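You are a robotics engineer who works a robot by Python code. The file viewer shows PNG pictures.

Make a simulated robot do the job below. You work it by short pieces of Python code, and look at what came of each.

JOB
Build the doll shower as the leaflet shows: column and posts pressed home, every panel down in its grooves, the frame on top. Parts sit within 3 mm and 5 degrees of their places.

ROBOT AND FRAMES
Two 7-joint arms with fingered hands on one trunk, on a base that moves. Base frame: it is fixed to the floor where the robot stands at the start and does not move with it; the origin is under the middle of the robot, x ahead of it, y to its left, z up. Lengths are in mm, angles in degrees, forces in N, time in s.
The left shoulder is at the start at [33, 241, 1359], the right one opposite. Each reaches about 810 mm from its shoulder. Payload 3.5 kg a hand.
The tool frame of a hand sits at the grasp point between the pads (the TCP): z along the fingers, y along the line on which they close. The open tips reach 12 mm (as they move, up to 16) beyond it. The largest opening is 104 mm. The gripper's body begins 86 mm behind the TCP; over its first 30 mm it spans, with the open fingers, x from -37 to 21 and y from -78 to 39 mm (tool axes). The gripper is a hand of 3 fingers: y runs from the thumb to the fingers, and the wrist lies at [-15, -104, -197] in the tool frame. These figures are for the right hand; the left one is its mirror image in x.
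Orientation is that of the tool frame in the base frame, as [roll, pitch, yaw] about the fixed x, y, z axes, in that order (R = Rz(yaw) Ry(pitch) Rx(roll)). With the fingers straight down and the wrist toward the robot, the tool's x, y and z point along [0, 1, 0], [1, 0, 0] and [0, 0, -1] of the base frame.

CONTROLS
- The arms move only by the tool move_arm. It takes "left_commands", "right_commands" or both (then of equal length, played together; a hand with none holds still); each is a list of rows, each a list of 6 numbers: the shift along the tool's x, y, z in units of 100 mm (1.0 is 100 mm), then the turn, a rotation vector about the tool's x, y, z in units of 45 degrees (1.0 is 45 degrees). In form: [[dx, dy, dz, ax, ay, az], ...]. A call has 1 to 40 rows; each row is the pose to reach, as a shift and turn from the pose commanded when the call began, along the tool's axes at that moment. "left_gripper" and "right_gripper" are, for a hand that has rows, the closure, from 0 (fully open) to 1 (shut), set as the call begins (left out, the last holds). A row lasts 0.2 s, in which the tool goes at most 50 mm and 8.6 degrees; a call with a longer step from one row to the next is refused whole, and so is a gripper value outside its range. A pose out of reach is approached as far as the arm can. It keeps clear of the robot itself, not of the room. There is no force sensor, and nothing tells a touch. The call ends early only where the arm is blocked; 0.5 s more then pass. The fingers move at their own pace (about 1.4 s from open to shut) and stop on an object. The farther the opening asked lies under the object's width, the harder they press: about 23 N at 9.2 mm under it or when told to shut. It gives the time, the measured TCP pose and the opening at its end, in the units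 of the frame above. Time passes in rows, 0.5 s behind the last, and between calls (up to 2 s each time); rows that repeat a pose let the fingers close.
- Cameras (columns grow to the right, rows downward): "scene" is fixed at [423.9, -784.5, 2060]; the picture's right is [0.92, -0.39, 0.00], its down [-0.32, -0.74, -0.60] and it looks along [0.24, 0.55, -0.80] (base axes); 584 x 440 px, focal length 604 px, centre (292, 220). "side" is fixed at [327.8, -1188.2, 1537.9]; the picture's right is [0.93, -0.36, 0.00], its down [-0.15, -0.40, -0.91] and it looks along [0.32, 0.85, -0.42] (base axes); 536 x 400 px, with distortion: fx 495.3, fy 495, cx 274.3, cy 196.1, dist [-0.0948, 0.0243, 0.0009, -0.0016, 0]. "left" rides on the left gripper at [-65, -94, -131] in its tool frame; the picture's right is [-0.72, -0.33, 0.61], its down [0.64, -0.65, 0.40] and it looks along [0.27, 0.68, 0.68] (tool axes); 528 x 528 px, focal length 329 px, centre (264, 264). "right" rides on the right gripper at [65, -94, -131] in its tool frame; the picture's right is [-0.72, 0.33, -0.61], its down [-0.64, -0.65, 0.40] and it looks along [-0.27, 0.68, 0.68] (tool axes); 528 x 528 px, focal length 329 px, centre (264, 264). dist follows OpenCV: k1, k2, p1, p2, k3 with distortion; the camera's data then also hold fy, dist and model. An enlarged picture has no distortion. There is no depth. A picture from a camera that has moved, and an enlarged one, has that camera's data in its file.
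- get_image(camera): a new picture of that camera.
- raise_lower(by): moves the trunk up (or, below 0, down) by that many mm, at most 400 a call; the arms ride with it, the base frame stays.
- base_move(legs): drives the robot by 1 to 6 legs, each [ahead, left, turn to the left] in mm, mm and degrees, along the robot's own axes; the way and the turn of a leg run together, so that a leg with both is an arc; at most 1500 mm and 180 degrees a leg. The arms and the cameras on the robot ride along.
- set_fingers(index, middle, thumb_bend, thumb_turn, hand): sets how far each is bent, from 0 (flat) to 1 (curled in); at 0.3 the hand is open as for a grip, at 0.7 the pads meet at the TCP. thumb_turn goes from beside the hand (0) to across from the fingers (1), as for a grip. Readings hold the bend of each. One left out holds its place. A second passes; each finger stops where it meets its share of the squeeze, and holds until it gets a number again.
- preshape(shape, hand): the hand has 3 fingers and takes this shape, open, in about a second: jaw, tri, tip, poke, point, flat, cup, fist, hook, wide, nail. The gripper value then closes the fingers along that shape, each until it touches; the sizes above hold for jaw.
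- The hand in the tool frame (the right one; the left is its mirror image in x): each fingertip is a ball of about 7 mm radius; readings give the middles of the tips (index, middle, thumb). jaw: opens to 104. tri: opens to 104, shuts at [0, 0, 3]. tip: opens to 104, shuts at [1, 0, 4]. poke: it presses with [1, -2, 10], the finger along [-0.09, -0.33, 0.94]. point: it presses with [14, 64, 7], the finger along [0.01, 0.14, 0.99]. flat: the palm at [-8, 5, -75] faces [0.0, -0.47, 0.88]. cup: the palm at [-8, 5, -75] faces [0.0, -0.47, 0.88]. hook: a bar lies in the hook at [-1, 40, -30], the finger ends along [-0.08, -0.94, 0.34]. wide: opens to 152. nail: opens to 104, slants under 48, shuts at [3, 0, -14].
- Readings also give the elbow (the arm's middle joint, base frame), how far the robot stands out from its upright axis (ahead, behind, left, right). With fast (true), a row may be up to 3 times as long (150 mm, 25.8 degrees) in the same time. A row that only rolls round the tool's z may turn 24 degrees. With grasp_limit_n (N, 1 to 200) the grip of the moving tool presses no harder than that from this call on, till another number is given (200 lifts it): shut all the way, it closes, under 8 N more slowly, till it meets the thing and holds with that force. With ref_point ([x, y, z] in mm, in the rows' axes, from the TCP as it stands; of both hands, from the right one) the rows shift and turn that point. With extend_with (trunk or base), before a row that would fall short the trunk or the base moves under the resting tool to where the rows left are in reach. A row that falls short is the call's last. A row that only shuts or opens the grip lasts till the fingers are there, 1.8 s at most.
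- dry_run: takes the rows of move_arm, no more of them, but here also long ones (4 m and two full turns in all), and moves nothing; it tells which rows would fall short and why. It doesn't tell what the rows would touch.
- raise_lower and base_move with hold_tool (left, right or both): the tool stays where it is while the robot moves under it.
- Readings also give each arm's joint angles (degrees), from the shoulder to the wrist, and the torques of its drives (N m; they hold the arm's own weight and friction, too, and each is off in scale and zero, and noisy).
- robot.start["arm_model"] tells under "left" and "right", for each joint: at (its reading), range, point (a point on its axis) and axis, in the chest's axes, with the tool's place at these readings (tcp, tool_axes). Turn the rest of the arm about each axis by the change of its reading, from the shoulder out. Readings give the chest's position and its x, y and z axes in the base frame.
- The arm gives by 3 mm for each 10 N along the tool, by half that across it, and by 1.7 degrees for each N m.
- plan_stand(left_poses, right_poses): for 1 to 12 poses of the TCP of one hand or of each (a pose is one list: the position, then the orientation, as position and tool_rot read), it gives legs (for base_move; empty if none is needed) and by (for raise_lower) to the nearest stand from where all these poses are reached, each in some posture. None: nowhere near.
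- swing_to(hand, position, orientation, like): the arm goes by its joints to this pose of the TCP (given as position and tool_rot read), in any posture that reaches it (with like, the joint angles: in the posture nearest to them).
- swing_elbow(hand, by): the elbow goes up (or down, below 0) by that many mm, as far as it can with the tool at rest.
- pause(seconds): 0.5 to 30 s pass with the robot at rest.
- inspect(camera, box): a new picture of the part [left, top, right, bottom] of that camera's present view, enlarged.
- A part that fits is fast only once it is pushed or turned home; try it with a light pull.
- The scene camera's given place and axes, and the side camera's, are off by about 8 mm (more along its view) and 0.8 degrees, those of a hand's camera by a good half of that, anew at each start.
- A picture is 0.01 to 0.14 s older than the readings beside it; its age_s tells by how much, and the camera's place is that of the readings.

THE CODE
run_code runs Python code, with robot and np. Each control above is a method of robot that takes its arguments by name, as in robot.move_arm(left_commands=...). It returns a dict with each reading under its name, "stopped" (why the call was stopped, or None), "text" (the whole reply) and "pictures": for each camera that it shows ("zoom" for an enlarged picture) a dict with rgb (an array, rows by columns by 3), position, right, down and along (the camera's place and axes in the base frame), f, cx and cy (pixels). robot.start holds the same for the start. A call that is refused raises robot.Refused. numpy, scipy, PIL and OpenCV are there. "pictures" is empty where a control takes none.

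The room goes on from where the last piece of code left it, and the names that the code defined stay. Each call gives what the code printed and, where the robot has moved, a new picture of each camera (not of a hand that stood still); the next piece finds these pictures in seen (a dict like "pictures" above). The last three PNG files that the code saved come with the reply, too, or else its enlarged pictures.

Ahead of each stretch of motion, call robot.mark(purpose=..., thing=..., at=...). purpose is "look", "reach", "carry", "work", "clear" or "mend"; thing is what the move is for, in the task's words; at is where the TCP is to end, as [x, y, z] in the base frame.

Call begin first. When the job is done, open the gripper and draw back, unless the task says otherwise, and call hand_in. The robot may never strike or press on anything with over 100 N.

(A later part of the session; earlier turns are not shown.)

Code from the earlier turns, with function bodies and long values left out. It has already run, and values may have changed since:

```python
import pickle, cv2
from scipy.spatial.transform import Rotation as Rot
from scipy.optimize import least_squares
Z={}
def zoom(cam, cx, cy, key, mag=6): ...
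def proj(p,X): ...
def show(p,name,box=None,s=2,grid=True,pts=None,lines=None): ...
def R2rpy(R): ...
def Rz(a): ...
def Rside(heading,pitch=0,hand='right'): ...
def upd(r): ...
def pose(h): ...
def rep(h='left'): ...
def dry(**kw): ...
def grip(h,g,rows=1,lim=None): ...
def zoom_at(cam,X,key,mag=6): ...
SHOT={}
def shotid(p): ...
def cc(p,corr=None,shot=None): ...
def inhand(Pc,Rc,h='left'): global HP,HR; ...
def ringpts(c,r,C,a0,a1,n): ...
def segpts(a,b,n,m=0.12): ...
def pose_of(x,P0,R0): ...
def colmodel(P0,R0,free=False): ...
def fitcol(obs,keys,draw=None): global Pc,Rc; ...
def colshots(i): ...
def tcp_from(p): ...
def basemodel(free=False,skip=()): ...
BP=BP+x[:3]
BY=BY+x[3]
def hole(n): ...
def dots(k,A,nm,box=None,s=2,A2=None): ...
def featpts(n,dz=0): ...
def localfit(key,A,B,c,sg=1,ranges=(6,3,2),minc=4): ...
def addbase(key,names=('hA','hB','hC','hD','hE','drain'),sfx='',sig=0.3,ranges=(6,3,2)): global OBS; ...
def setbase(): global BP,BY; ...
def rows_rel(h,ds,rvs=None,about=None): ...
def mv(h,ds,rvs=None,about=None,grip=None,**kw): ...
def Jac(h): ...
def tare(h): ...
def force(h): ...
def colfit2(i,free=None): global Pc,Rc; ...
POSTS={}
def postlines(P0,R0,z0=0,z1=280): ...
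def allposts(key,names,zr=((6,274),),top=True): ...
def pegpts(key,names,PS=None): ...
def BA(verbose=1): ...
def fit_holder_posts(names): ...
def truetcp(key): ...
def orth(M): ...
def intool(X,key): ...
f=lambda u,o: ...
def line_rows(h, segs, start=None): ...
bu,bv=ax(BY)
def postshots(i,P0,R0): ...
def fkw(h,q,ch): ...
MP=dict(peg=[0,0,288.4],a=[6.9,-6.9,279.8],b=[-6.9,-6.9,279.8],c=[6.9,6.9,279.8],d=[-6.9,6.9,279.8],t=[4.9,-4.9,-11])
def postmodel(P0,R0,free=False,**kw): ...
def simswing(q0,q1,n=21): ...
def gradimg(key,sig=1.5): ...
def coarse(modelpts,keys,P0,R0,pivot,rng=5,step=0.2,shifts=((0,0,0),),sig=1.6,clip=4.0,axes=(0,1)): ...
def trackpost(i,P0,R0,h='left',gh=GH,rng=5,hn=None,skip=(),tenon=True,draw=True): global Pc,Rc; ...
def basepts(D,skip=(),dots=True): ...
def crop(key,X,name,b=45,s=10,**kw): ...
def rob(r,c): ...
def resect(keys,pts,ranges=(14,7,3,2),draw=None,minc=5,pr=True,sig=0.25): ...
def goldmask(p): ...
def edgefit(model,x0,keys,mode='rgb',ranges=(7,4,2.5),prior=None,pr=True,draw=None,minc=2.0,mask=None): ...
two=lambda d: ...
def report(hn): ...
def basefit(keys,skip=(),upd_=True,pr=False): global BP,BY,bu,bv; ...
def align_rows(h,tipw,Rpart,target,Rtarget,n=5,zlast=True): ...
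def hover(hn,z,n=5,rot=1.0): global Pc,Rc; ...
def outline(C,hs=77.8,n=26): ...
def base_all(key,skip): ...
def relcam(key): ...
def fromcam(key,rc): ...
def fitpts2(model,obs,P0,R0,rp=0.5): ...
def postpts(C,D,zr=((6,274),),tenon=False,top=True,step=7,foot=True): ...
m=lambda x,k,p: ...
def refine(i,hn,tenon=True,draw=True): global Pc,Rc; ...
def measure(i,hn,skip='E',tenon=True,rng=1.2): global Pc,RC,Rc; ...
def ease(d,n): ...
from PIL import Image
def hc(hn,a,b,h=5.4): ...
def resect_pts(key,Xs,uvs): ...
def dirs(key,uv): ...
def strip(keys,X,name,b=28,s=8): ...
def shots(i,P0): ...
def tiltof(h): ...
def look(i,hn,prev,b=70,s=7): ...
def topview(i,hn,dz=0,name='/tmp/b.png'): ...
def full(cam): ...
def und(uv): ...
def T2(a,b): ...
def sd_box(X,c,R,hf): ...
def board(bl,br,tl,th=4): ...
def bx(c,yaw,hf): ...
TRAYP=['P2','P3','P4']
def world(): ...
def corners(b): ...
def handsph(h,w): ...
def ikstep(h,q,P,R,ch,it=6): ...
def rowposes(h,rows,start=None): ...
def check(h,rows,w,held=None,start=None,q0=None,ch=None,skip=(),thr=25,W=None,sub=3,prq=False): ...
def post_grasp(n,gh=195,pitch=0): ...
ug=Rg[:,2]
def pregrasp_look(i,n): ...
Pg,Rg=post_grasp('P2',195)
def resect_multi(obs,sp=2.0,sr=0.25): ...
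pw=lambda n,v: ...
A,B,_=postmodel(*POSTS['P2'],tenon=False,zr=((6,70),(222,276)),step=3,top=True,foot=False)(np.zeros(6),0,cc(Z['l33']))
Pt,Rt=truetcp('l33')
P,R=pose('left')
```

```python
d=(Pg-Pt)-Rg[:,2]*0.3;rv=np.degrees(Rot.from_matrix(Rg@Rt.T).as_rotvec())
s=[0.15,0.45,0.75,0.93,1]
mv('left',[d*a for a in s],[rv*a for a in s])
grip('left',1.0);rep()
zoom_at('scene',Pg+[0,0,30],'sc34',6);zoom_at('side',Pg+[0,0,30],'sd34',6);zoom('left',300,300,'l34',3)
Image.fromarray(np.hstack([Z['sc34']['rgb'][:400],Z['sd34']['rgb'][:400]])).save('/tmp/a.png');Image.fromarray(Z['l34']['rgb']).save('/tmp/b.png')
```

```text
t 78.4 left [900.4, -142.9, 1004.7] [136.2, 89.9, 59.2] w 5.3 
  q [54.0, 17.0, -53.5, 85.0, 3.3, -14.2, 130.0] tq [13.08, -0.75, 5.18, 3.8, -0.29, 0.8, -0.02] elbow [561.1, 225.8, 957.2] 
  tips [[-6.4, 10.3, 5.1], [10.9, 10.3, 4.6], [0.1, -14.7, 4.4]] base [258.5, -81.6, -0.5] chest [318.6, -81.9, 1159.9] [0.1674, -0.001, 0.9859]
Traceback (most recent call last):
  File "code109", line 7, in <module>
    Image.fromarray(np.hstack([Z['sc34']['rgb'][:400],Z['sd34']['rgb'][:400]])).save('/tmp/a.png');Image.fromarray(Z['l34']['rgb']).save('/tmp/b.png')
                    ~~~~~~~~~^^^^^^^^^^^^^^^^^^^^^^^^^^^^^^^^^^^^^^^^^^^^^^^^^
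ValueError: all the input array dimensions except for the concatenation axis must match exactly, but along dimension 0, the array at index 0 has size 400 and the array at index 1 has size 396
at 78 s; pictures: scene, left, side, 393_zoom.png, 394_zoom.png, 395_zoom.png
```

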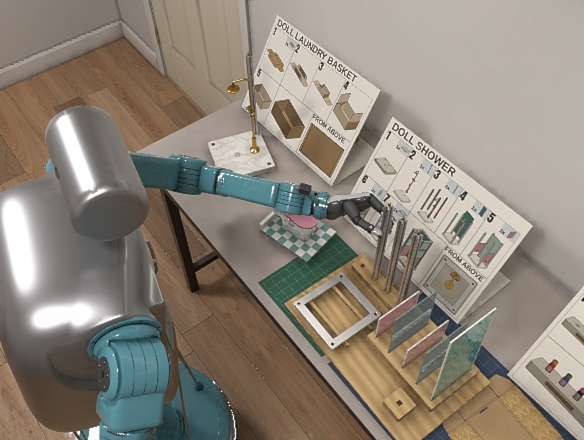

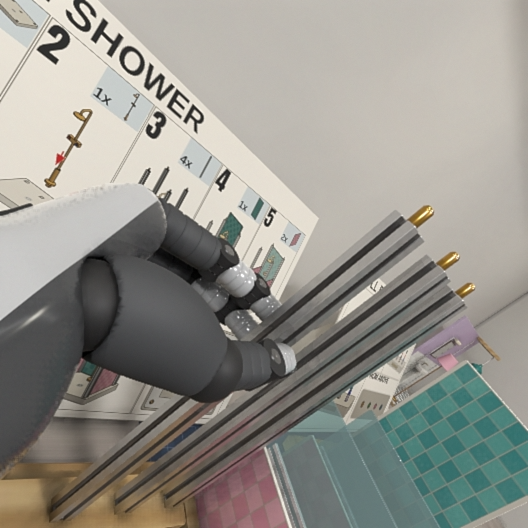

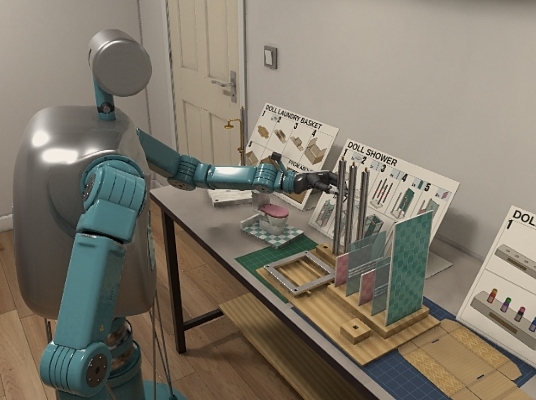

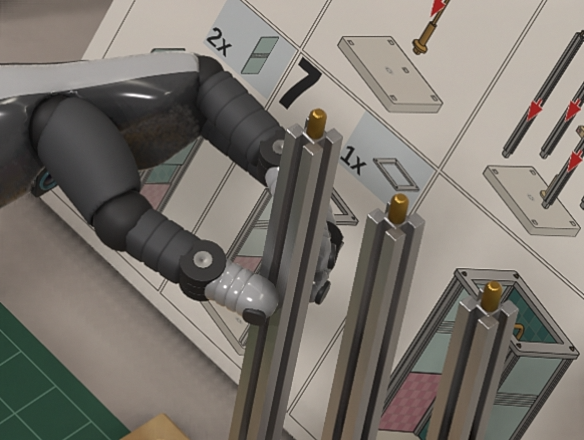

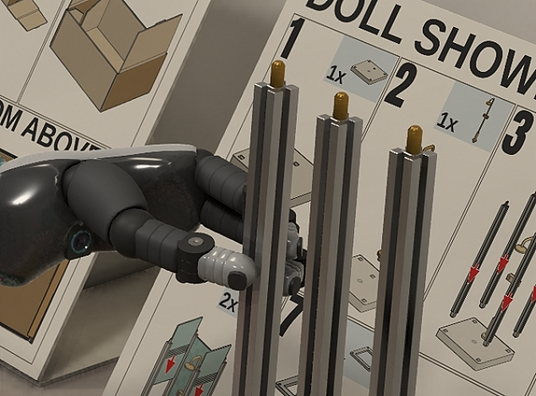

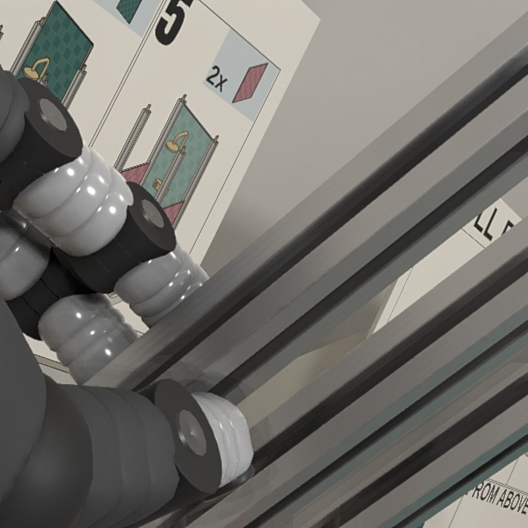

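```python
def heldpost(gh=195): return np.array([(x,-4.0,3.2,9) for x in np.arange(gh-291+9,gh+12-8,8)],float)
TRAYP=['P3','P4']
def place_pose(hn,ztip,gh=195,hd=None,pitch=0):
    R=Rside(BY if hd is None else hd,pitch,'left');return hole(hn)+[0,0,12+gh+ztip]-R@np.array([0,-4.0,3.2]),R
P0,R0=pose('left');Ph,Rh=place_pose('C',12)
segs=[([(P0+[0,0,19],R0)],dict(v=7,w=7)),
      ([(P0+[0,0,45]-ug*4,R0),(np.array([872,-40,1105]),Rside(-68,0,'left')),(np.array([850,110,1120]),Rside(-42,0,'left')),(Ph-bv*50+[8,0,85],Rside(BY-10,0,'left')),(Ph-bv*14+[0,0,30],Rh),(Ph+[0,0,8],Rh)],dict(v=36,w=6,blend=22)),
      ([(Ph,Rh)],dict(v=5))]
rows=line_rows('left',segs)
check('left',rows,5,held=heldpost(),prq=True,thr=35)
r=dry(left=rows)
print(np.round([np.linalg.norm(np.subtract(a[:3],b[:3]))*100 for a,b in zip(rows,[[0]*6]+rows)]))
```

```text
3 [ 900. -143. 1014.] [ 55.  17. -54.  86.   4. -16. 130.] el [562. 226. 962.] err 0.0
    6 [ 900. -141. 1030.] [ 57.  19. -54.  88.   6. -18. 131.] el [566. 231. 969.] err 0.0
    9 [ 883.  -81. 1082.] [ 56.  28. -50. 104.   8. -30. 133.] el [555. 281. 981.] err 0.0
    12 [ 864.   11. 1110.] [ 49.  38. -40. 120.   3. -44. 138.] el [517. 328. 979.] err 0.0
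    15 [ 849.  109. 1118.] [ 41.  45. -31. 130.  -5. -58. 144.] el [478. 359. 976.] err 0.0
    18 [ 825.  202. 1111.] [ 30.  50. -22. 136. -14. -69. 150.] el [435. 383. 977.] err 0.0
    21 [ 804.  283. 1078.] [ 19.  51. -17. 135. -26. -77. 156.] el [399. 388. 968.] err 0.0
    24 [ 802.  316. 1026.] [ 10.  47. -13. 129. -36. -72. 161.] el [371. 373. 945.] err 0.0
    27 [ 802.  316. 1019.] [  9.  43. -11. 128. -38. -69. 159.] el [365. 359. 931.] err 0.0
check 27 rows: tray/held -6@1, head2/finger 3@24, head/finger 5@24, rod/finger 13@24, head/palm 15@24, plate/held 17@27, table/held 18@1, head2/palm 19@24, neck/finger 22@24, tank/fore 26@1, P3/held 30@1, P3/finger 31@1, P3/thumb 32@1, neck/palm 33@24 | q end [  9.  43. -11. 128. -38. -69. 159.] err 0.0
dry: every row is in reach
left fingertips at the last pose, as now bent (base frame): [[809.0, 325.0, 1025.0], [808.0, 325.0, 1008.0], [807.0, 300.0, 1019.0]]
[ 1.  3.  5.  5.  3.  8. 19. 30. 34. 34. 33. 33. 33. 33. 33. 32. 32. 32. 32. 30. 31. 32. 21.  8.  3.  3.  1.]
at 78 s; pictures: scene, side
```

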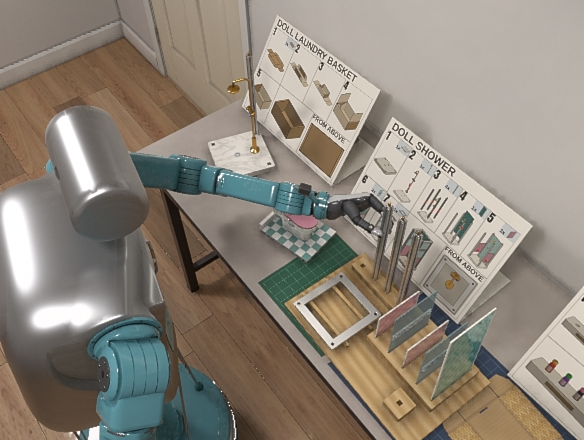

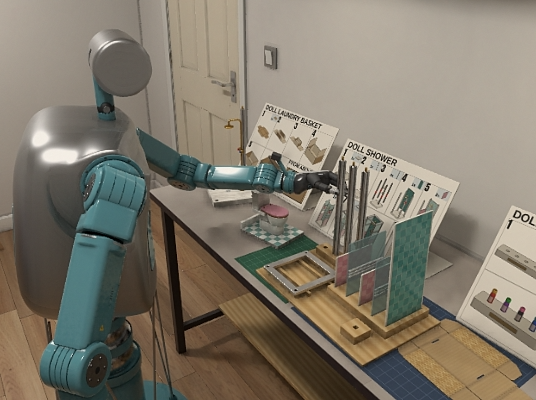

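```python
Ph=Ph-bv*2.5
segs=[([(P0+[0,0,19],R0)],dict(v=7,w=7)),
      ([(P0+[0,0,45]-ug*4,R0),(np.array([872,-40,1105]),Rside(-68,0,'left')),(np.array([850,110,1120]),Rside(-42,0,'left')),(Ph-bv*60+[8,0,75],Rside(BY-10,0,'left')),(Ph-bv*18+[0,0,26],Rh),(Ph-bv*2+[0,0,8],Rh)],dict(v=34,w=6,blend=20)),
      ([(Ph,Rh)],dict(v=5))]
rows=line_rows('left',segs)
robot.mark(purpose='carry',thing='post',at=[float(v) for v in Ph-[0,0,24]])
upd(robot.move_arm(left_commands=rows));rep();tare('left')
shots(35,hole('C')+[0,0,24])
basefit(['sc35c','sd35c'],'EBC');print(BP,BY)
```

```text
t 84.1 left [803.0, 313.7, 1019.3] [-50.4, 89.9, -54.3] w 5.1 
  q [7.2, 34.3, -5.5, 127.8, -38.3, -63.4, 151.5] tq [5.69, 5.75, 4.09, 3.9, -1.31, 0.59, 0.03] elbow [357.2, 325.8, 907.3] 
  tips [[-7.8, 8.4, 4.1], [10.5, 10.1, 2.7], [-1.8, -13.6, 3.4]] base [258.5, -81.6, -0.5] chest [318.5, -82.0, 1160.1] [0.1672, -0.001, 0.9859]
base shift [0.15 0.05 0.   0.08]
[744.89 379.85 800.35] -3.4252232771963564
at 84 s; pictures: scene, left, side, 408_zoom.png, 409_zoom.png, 410_zoom.png
```

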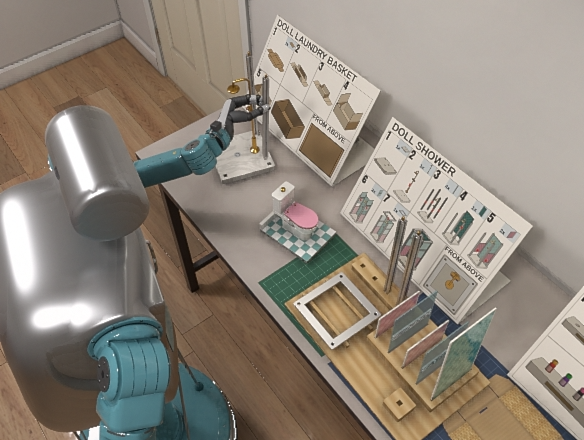

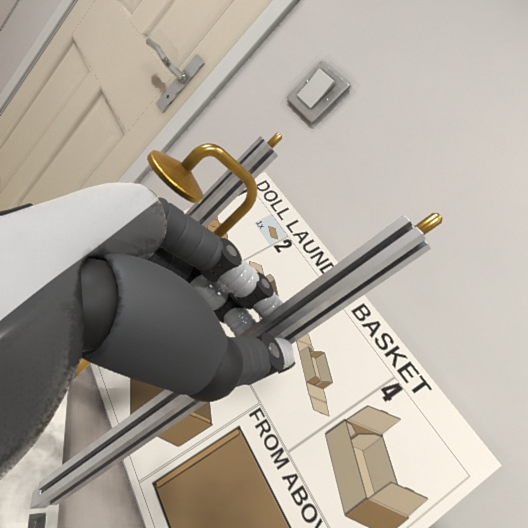

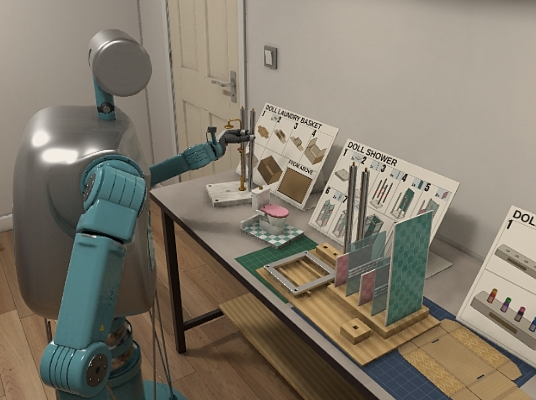

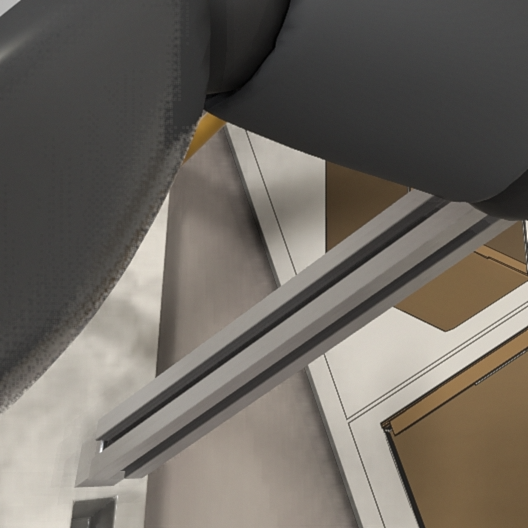

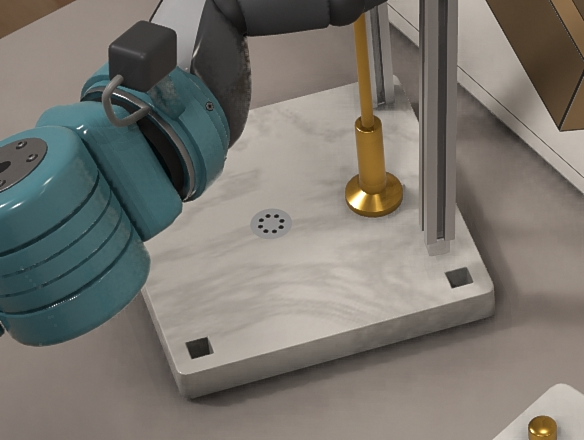

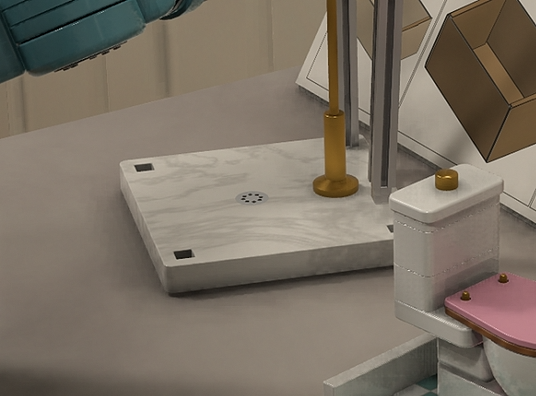

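```python
def multi(L,name,b=40,s=8):
    T=[]
    for k,c in L:
        c=np.array(c,float)
        if len(c)==3: c=proj(cc(Z[k]),c)[0]
        H,W=Z[k]['rgb'].shape[:2];bb=b*(2 if k[0] in'lr' else 1);ss=s/(2 if k[0] in 'lr' else 1)
        l=int(np.clip(c[0]-bb,0,W-2*bb));t=int(np.clip(c[1]-bb,0,H-2*bb));print(k,'origin',(l,t),'scale',ss)
        T.append(show(Z[k],None,box=[l,t,l+2*bb,t+2*bb],s=ss))
    Image.fromarray(np.hstack(T)).save(name)
Xb=hole('C')+[-5,11,18];Xt=hole('C')+[2,-7,305]
zoom_at('left',Xb,'l35b',4);zoom_at('left',Xt-[0,0,10],'l35',3)
multi([('sc35b',Xb),('sd35b',Xb)],'/tmp/a.png');multi([('sc35',Xt),('sd35',Xt)],'/tmp/b.png');multi([('l35b',Xb),('l35',Xt)],'/tmp/c.png')
```

```text
sc35b origin (238, 234) scale 8.0
sd35b origin (215, 221) scale 8.0
sc35 origin (258, 90) scale 8.0
sd35 origin (234, 73) scale 8.0
l35b origin (112, 288) scale 4.0
l35 origin (241, 138) scale 4.0
at 84 s; pictures: a.png, b.png, c.png
```

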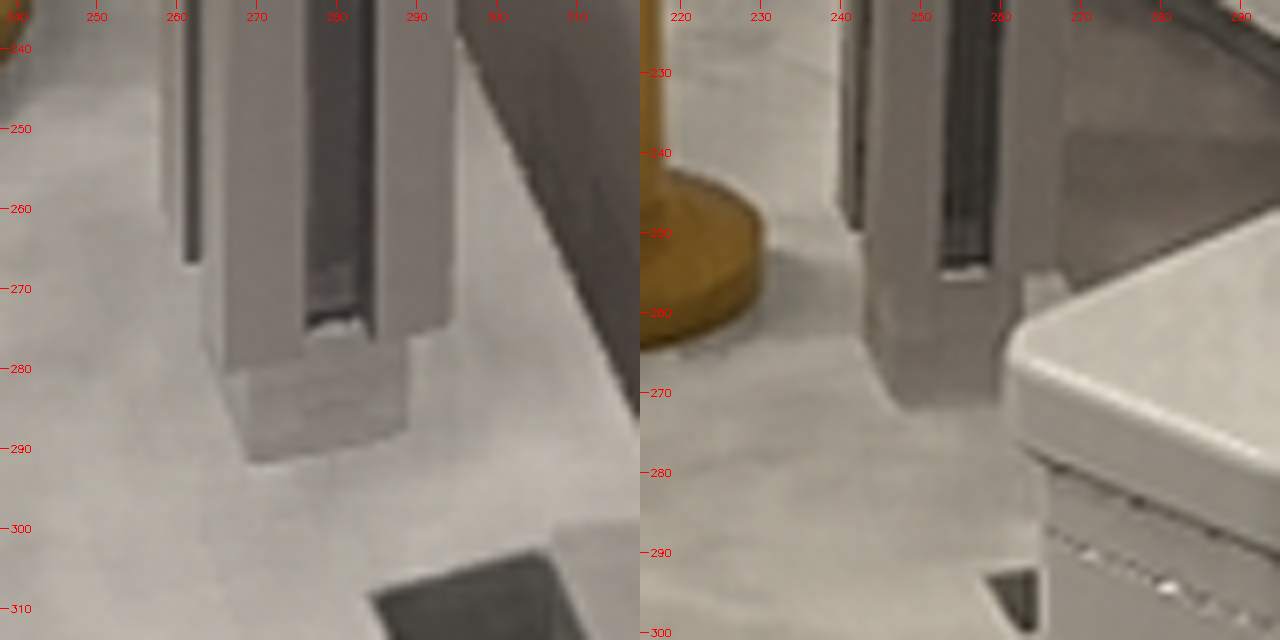

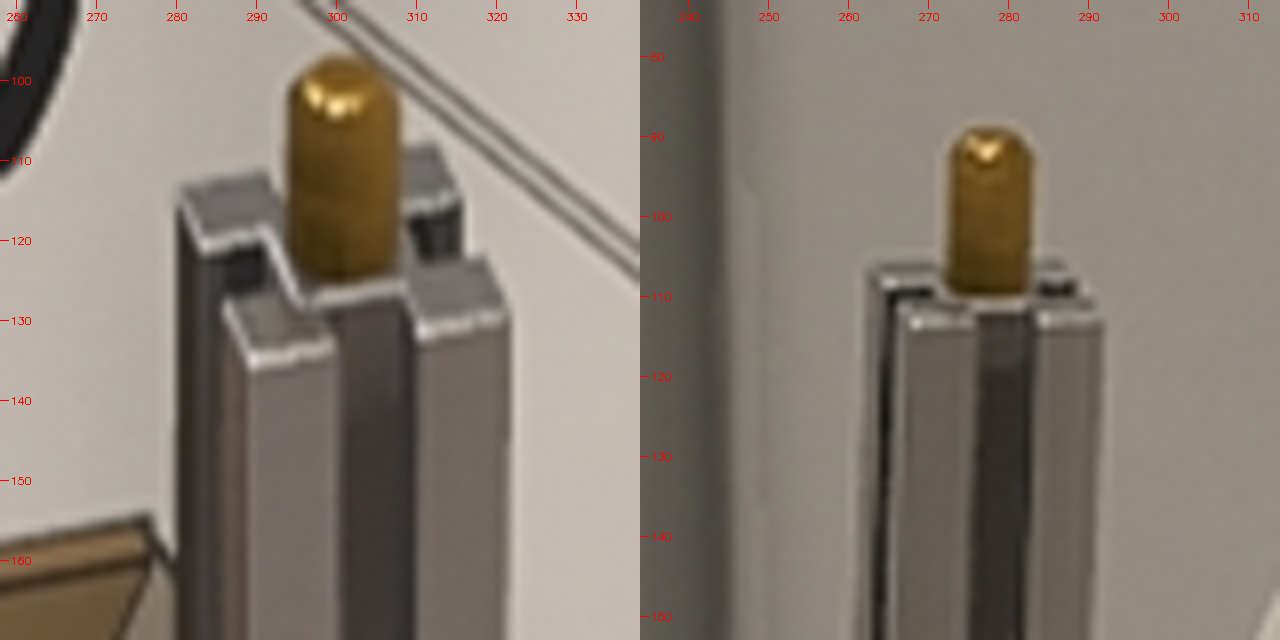

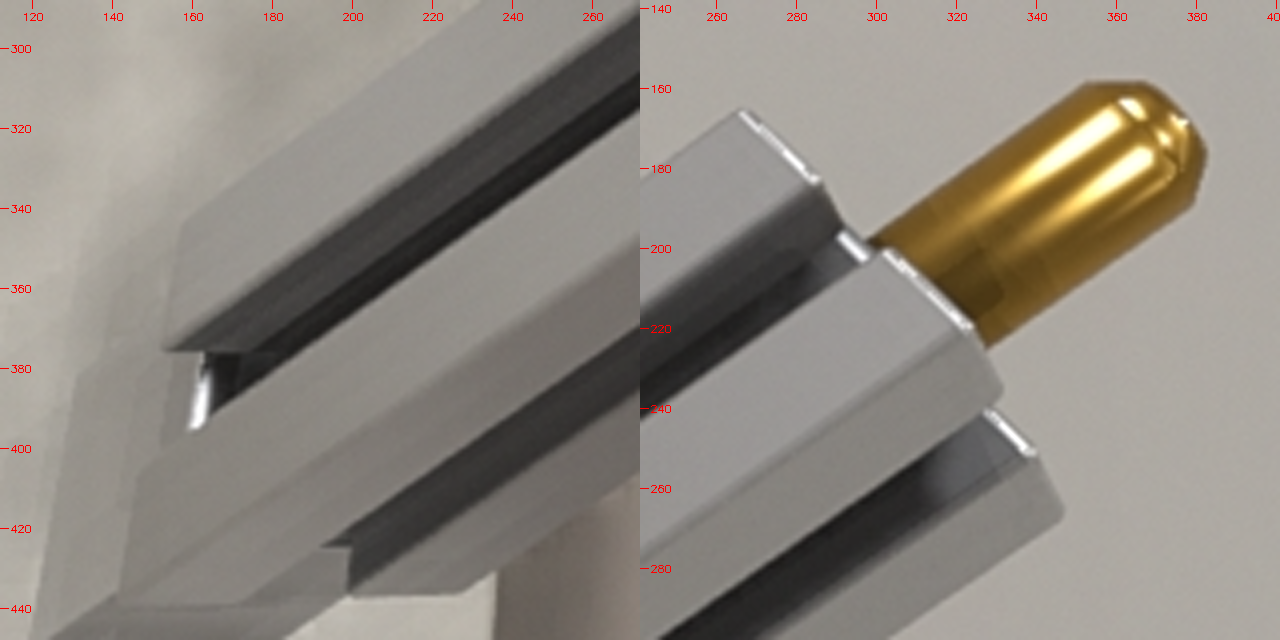

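```python
ORG={}
def multi(L,name,b=40,s=8,pts=None):
    T=[]
    for j,(k,c) in enumerate(L):
        c=np.array(c,float)
        if len(c)==3: c=proj(cc(Z[k]),c)[0]
        H,W=Z[k]['rgb'].shape[:2];hd=k[0] in 'lr';bb=b*(2 if hd else 1);ss=s/(2 if hd else 1)
        l=int(np.clip(c[0]-bb,0,W-2*bb));t=int(np.clip(c[1]-bb,0,H-2*bb));ORG[k]=(l,t,ss,j*2*b*s)
        T.append(show(Z[k],None,box=[l,t,l+2*bb,t+2*bb],s=ss,pts=None if pts is None else [u for u in proj(cc(Z[k]),np.array(pts)) if abs(u).max()<2000]))
    Image.fromarray(np.hstack(T)).save(name)
def px(k,x,y): l,t,s,o=ORG[k];return (l+(x-o)/s,t+y/s)
def pxs(D): return {k:{n:px(k,*v) for n,v in d.items()} for k,d in D.items()}
multi([('sc35b',Xb),('sd35b',Xb)],'/tmp/a.png');multi([('sc35',Xt),('sd35',Xt)],'/tmp/b.png');multi([('l35b',Xb),('l35',Xt)],'/tmp/c.png')
for k in('t_pm','t_mm','t_mp'): MP[k][2]=-10.5
MP.pop('t',None);MP.pop('top',None)
def joint(obs,fixed,P0,R0,hk,rp=3.0,sp=1.2,sr=0.2,pr=True):
    sid=shotid(Z[hk])
    def res(x,spl=False):
        Pn,R=pose_of(x,P0,R0);r=[]
        for k,d in obs.items():
            p=cc(Z[k],shot={sid:x[6:]});X=np.array([R@np.array(MP[n] if isinstance(n,str) else n,float)+Pn for n in d])
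            r.append(((proj(p,X)-np.array(list(d.values())))*np.linalg.norm(X-p['position'],axis=1)[:,None]/p['f']).ravel()/(0.12 if k[0] in 'lr' else 0.25))
        for k,L in fixed.items():
            p=cc(Z[k],shot={sid:x[6:]});X=np.array([l[0] for l in L])
            r.append(((proj(p,X)-np.array([l[1] for l in L]))*np.linalg.norm(X-p['position'],axis=1)[:,None]/p['f']).ravel()/0.12)
        if spl: return r
        return np.r_[rob(np.concatenate(r),1.5),x[3:6]/rp,x[6:9]/sp,x[9:]/sr]
    s=least_squares(res,np.zeros(12));SHOT[sid]=s.x[6:]
    if pr:
        for k,r in zip(list(obs)+list(fixed),res(s.x,True)): print('  ',k,r.round(1))
        print('  cam',s.x[6:])
    return pose_of(s.x,P0,R0)
obs=pxs({'sc35b':dict(s_mm=(224,374),s_pm=(451,325),t_mm=(247,462),t_pm=(408,430)),'sd35b':dict(s_mp=(839,210)),
 'sc35':dict(b=(248,364),a=(508,318),d=(177,190),c=(436,143)),'sd35':dict(b=(903,325),a=(1104,318),d=(866,268)),
 'l35b':dict(g_mp=(162,350),s_mm=(118,605),g_pm=(347,598),s_pm=(463,594),t_mp=(78,375)),'l35':dict(d=(741,108),b=(975,327),a=(1066,512))})
Pc,Rc=joint(obs,{},hole('C')+[0,5,24],Rz(BY),'l35b')
def report(hn): print('tip-hole',Rz(-BY)@(Pc+Rc@[0,0,-12]-hole(hn)),'rpy',R2rpy(Rz(-BY)@Rc))
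report('C');inhand(Pc,Rc)
allp=lambda:[Pc+Rc@np.array(v) for v in MP.values()]
HCs=lambda hn:[hc(hn,a,b) for a in(-1,1) for b in(-1,1)]
zoom_at('left',hole('B')+[0,0,270],'l35d',4)
multi([('l35b',hole('C')+[0,6,0]),('l35d',hole('B')+[0,0,280])],'/tmp/d.png',pts=allp()+HCs('C')+[hole('B')+Rz(BY)@MP[k] for k in 'abcd'])
multi([('sc35b',Xb-[0,0,8]),('sd35b',Xb)],'/tmp/e.png',pts=allp()+HCs('C'))
```

```text
sc35b [-0.1  0.5  0.7  1.   0.3  0.1  0.  -0. ]
   sd35b [-1.2 -2. ]
   sc35 [-0.7  0.2  0.5  0.1 -1.2 -0.9 -0.1 -0.7]
   sd35 [ 1.5  0.4 -0.2  1.2  0.3 -0.4]
   l35b [-0.9 -0.4 -0.9  0.5  0.  -0.2  3.3 -0.4  1.6  0.4]
   l35 [ 0.2 -0.6 -1.4 -0.1  0.7  2.3]
  cam [ 0.39 -0.84  0.52  0.31  0.26  0.16]
tip-hole [-7.9   8.23 14.52] rpy [ 2.12  2.57 -2.48]
in tool [192.43   6.49  -5.57] [-1.   -0.04  0.04] [ 0.05 -0.03  1.  ]
  tip in part [  0.38   9.91 200.23] 9.9
  tip in part [ -0.23  10.86 181.83] 10.9
  tip in part [  0.73 -12.32 195.08] 12.3
at 84 s; pictures: c.png, d.png, e.png
```

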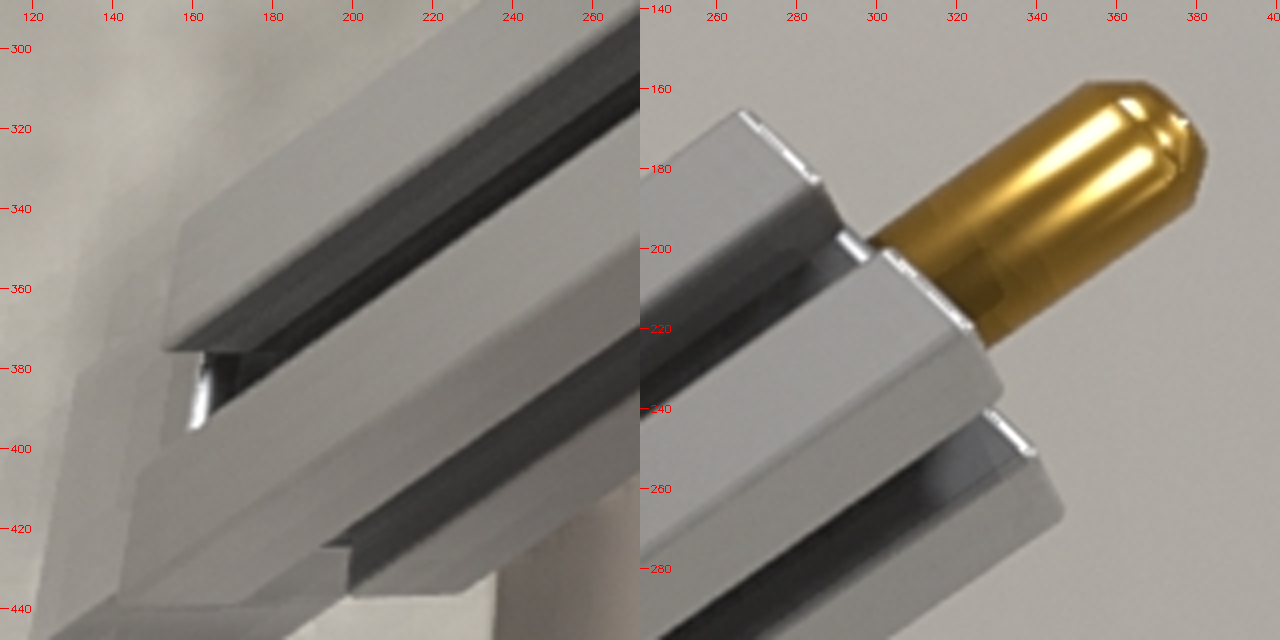

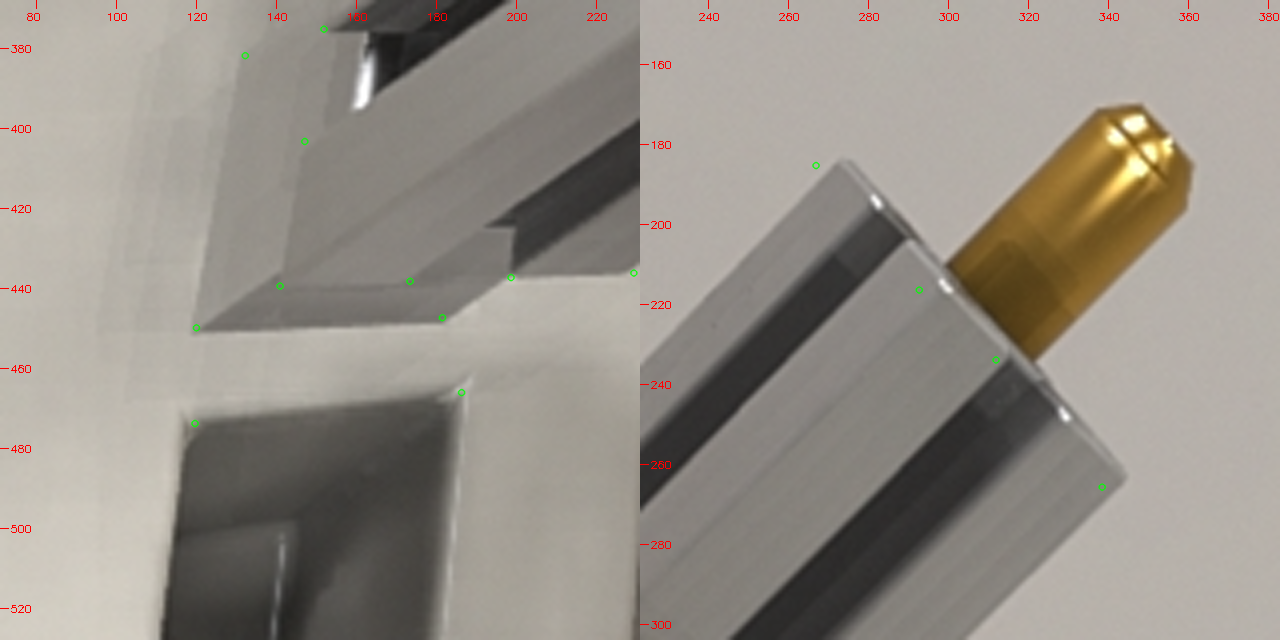

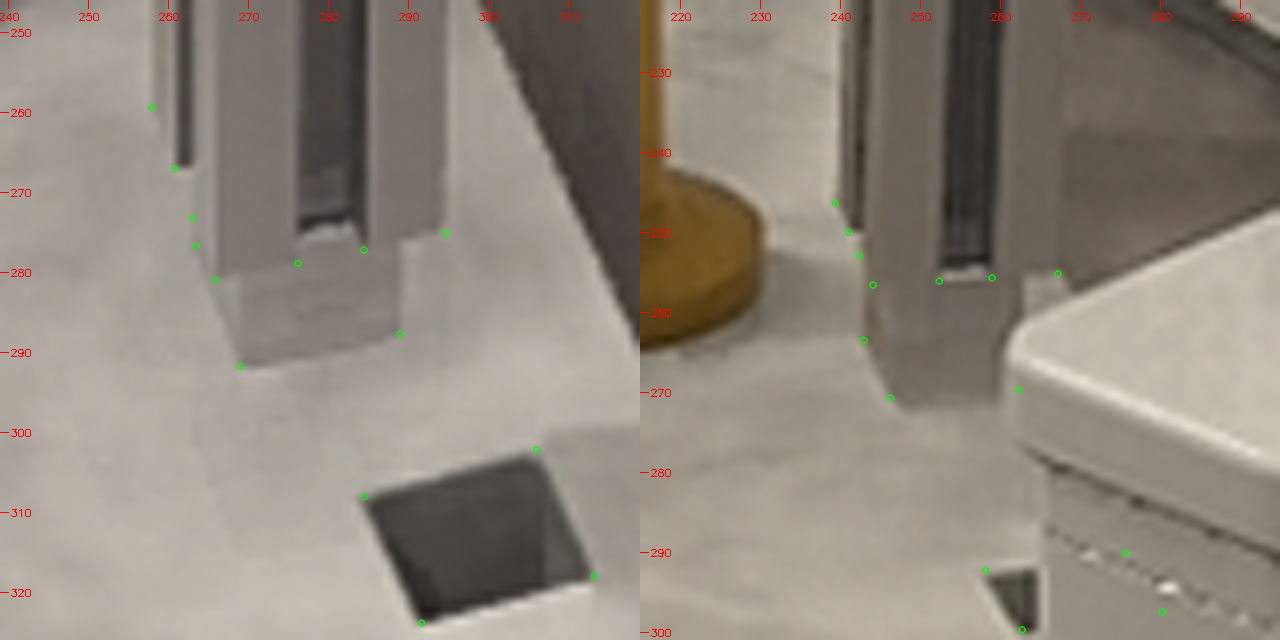

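```python
def hover(hn,z,tail=4.0,n=5,rot=1.0,bias=(0,0)):
    global Pc,Rc
    tip=Pc+Rc@[0,0,-12];rv=np.degrees(Rot.from_matrix(Rz(BY)@Rc.T).as_rotvec())*rot
    d=hole(hn)+Rz(BY)@[*bias,z]-tip;d1=d+[0,0,tail]
    s=np.linspace(0,1,n+1)[1:];s=s*s*(3-2*s);t=np.linspace(0,1,n+1)[1:]
    ds=[np.r_[d1[:2]*a,d1[2]*b] for a,b in zip(s,t)];rvs=[rv*a for a in s]
    if tail>0:
        m=max(1,int(round(tail/1.5)))
        ds+=[d1-[0,0,tail*k/m] for k in range(1,m+1)];rvs+=[rv]*m
    print('move',Rz(-BY)@d,rv);mv('left',ds,rvs,about=tip)
    Rc=Rot.from_rotvec(np.radians(rv)).as_matrix()@Rc;Pc=tip+d+Rc@[0,0,12]
def look2(i,hn,top=True):
    X=Pc+Rc@[0,0,-7];Xt=Pc+Rc@[0,0,282]
    zoom_at('scene',X,f'sc{i}b',6);zoom_at('side',X,f'sd{i}b',6);zoom_at('left',X,f'l{i}b',4)
    zoom_at('scene',Xt,f'sc{i}',6);zoom_at('side',Xt,f'sd{i}',6);zoom_at('left',Xt,f'l{i}',3)
    multi([(f'sc{i}b',X),(f'l{i}b',X)],'/tmp/a.png')
    if top: multi([(f'sc{i}',Xt),(f'sd{i}',Xt)],'/tmp/b.png');multi([(f'sd{i}b',X),(f'l{i}',Xt)],'/tmp/c.png')
hover('C',5.0);rep();force('left');look2(36,'C')
```

```text
move [ 7.9  -8.23 -9.52] [-2.32 -2.39  2.53]
t 86.0 left [802.5, 313.2, 1009.0] [-40.5, 87.0, -42.0] w 5.1 
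  q [6.9, 27.4, -4.5, 125.7, -44.0, -60.8, 152.5] tq [5.68, 4.77, 3.29, 4.28, -1.26, 0.61, 0.04] elbow [359.0, 296.3, 886.2] 
  tips [[-7.8, 8.4, 4.1], [10.5, 10.1, 2.7], [-1.8, -13.6, 3.4]] base [258.5, -81.6, -0.5] chest [318.5, -81.9, 1160.2] [0.1671, -0.001, 0.9859]
  force on the world ~ [-2.  -1.8 -0.4] res [ 0.5 -0.7 -0.1 -0.  -0.  -0.1  0. ]
at 86 s; pictures: scene, left, side, a.png, b.png, c.png
```

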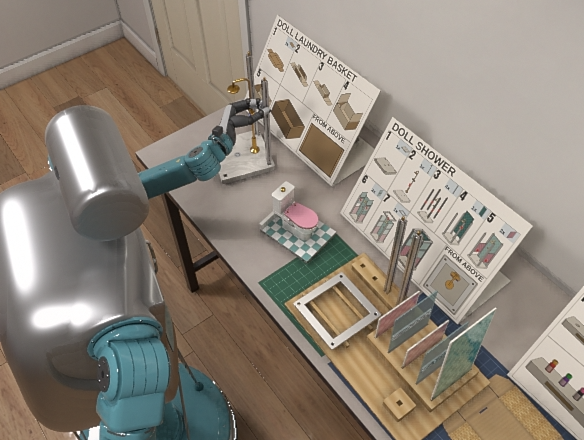

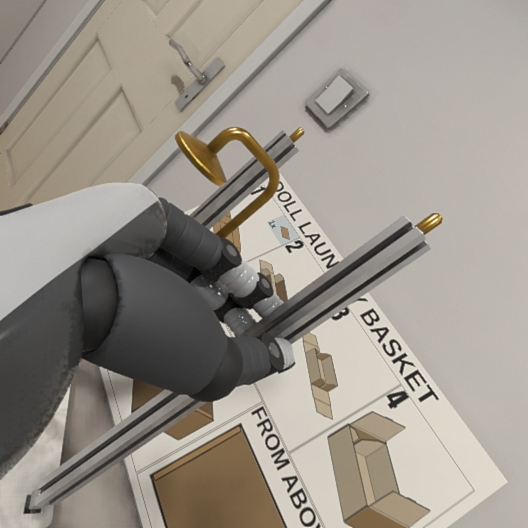

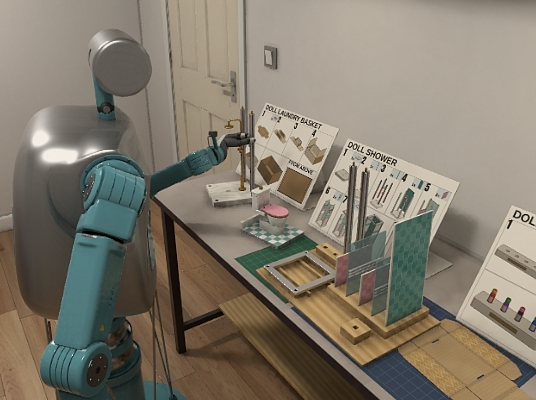

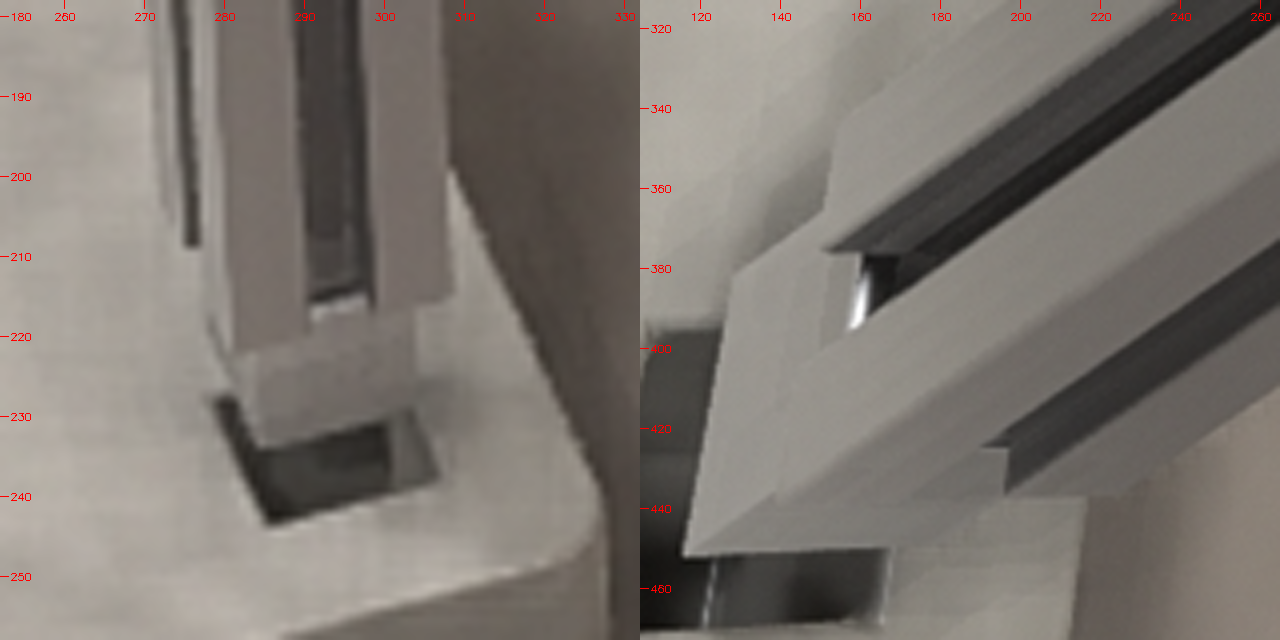

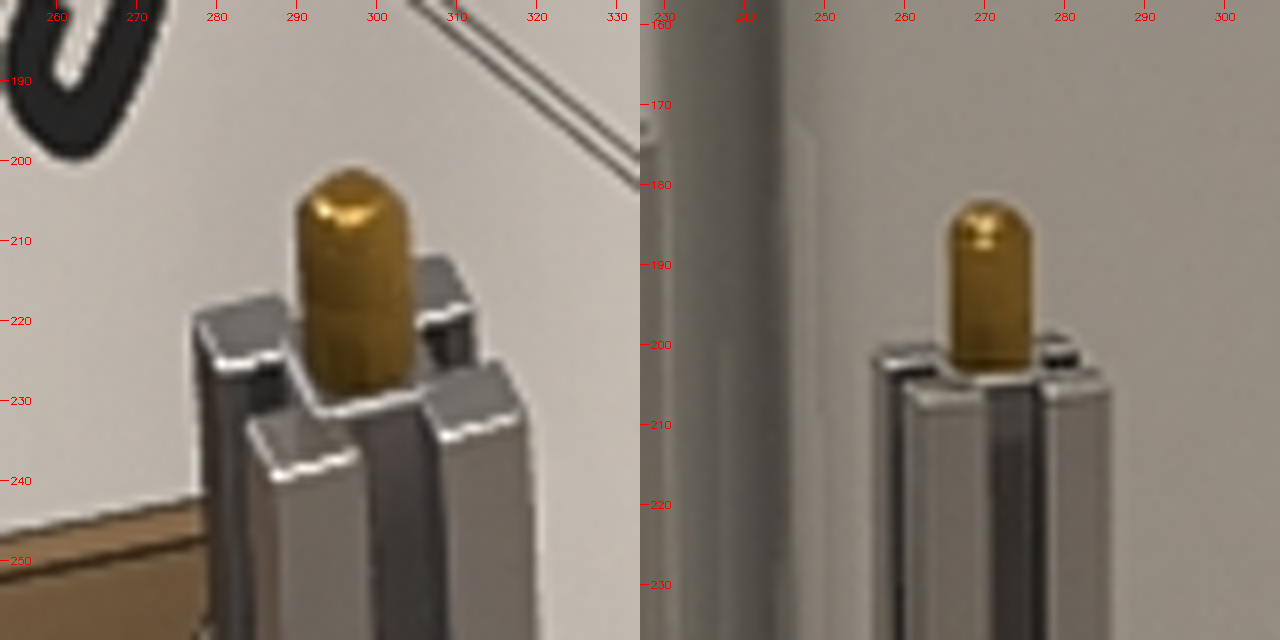

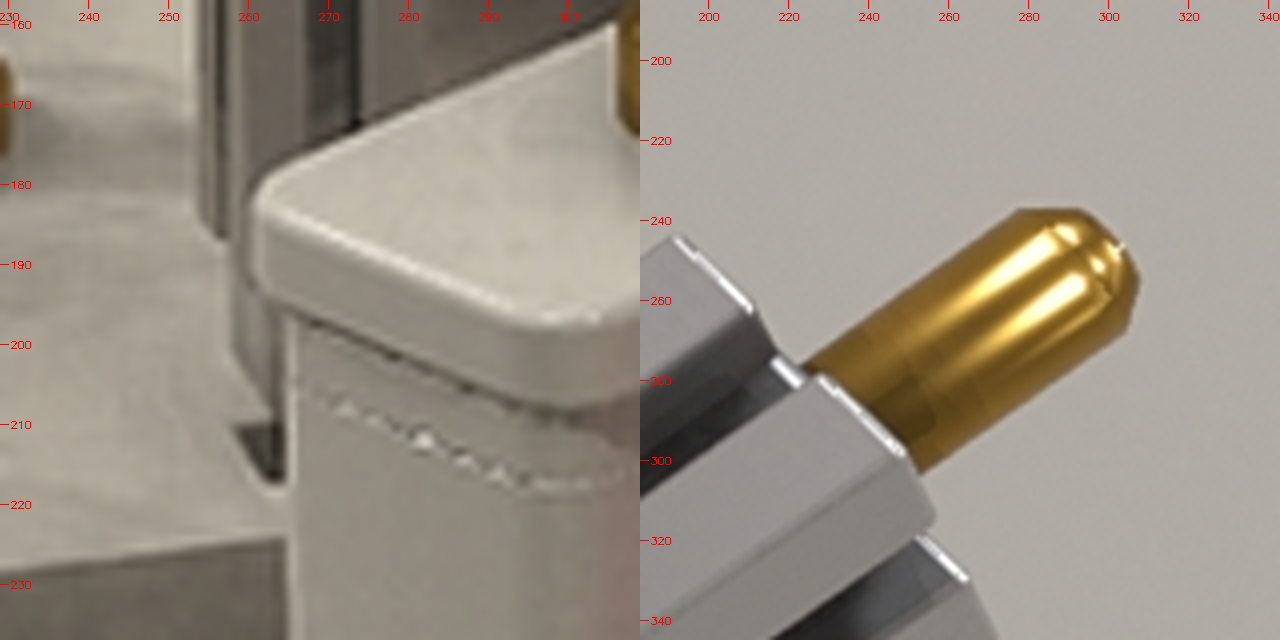

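```python
obs=pxs({'sc36b':dict(s_mm=(231,356),s_pm=(455,297),t_mm=(259,450),t_pm=(418,406)),'sd36b':dict(g_mp=(214,238),t_mp=(233,352)),
 'sc36':dict(b=(273,478),a=(526,418),d=(193,315),c=(444,255)),'sd36':dict(b=(916,404),a=(1111,393),d=(872,350)),
 'l36b':dict(g_mp=(823,251),g_pm=(1006,495),t_mp=(733,277),t_mm=(683,557)),'l36':dict(d=(674,235),b=(908,455))})
fx={'l36b':[(hc('C',-1,1),px('l36b',648,329)),(hc('C',1,-1),px('l36b',882,625))]}
Pc,Rc=joint(obs,fx,Pc,Rc,'l36b');report('C')
multi([('sc36b',hole('C')+[0,0,6]),('l36b',hole('C')+[0,0,4])],'/tmp/a.png',pts=allp()+HCs('C'))
```

```text
sc36b [-0.2  1.   0.3  0.4  0.2 -0.6 -0.4 -0.3]
   sd36b [-0.5  2.6 -0.6  1. ]
   sc36 [ 0.3  0.4  1.  -0.1 -0.8 -0.3  0.1 -0.7]
   sd36 [ 0.7  0.2 -0.3 -0.8 -1.2  0.4]
   l36b [-3.9 -0.1 -0.6  1.   0.9 -0.1  2.6 -3.7]
   l36 [ 0.8 -0.5 -0.5  0.3]
   l36b [ 6.4  3.9 -1.  -0.5]
  cam [ 1.18 -1.12 -0.46  0.16  0.26  0.11]
tip-hole [-0.56  0.74  4.  ] rpy [0.18 0.41 0.47]
at 86 s; pictures: a.png
```

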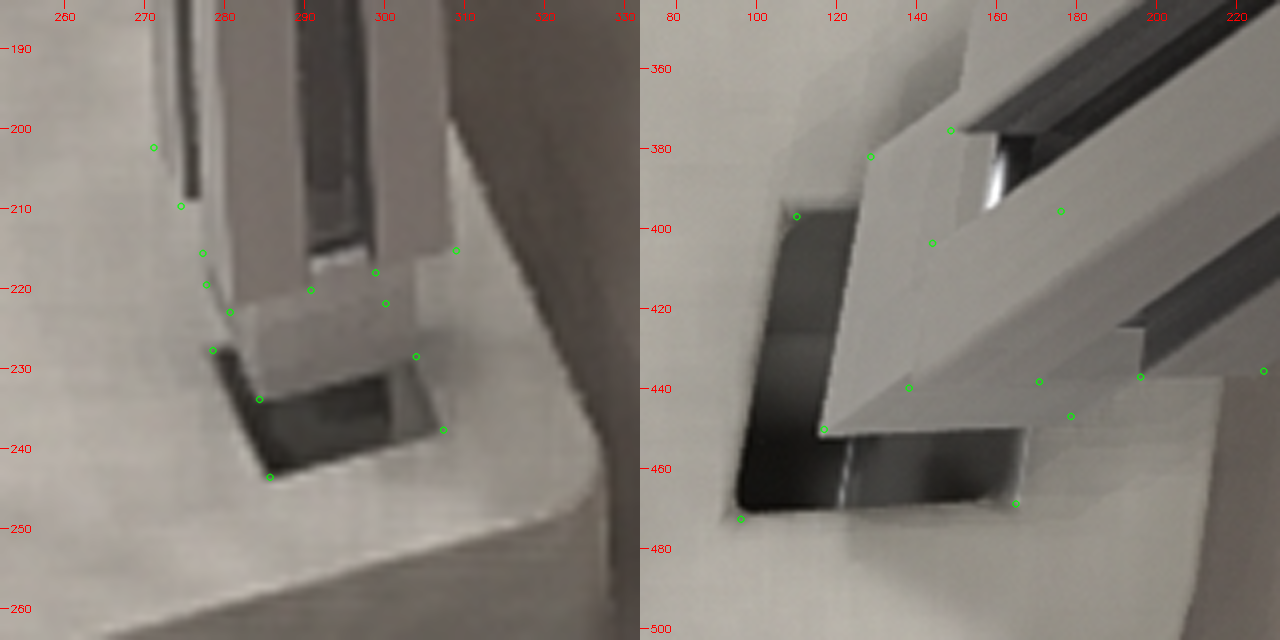

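```python
def down(d,zs):
    global Pc
    d=Rz(BY)@np.array([*d,0.]);mv('left',[d*min(1,(j+1)/2)-[0,0,z] for j,z in enumerate(zs)]);Pc=Pc+d-[0,0,zs[-1]];rep();force('left')
down((0.4,-0.3),(1,2.5,4,5.5,7))
look2(37,'C',top=False)
```

```text
t 87.3 left [802.2, 312.1, 1002.2] [-41.9, 86.9, -43.4] w 5.1 
  q [6.5, 26.9, -4.6, 124.7, -45.1, -59.9, 153.6] tq [5.47, 4.68, 3.11, 4.37, -1.26, 0.62, 0.03] elbow [351.1, 294.2, 886.6] 
  tips [[-7.8, 8.4, 4.1], [10.5, 10.1, 2.7], [-1.8, -13.6, 3.4]] base [258.5, -81.6, -0.5] chest [318.5, -81.9, 1160.2] [0.1671, -0.001, 0.9859]
  force on the world ~ [-2.9 -2.2 -0.5] res [ 0.4 -0.7 -0.1 -0.  -0.  -0.1  0. ]
at 87 s; pictures: scene, left, side, a.png
```

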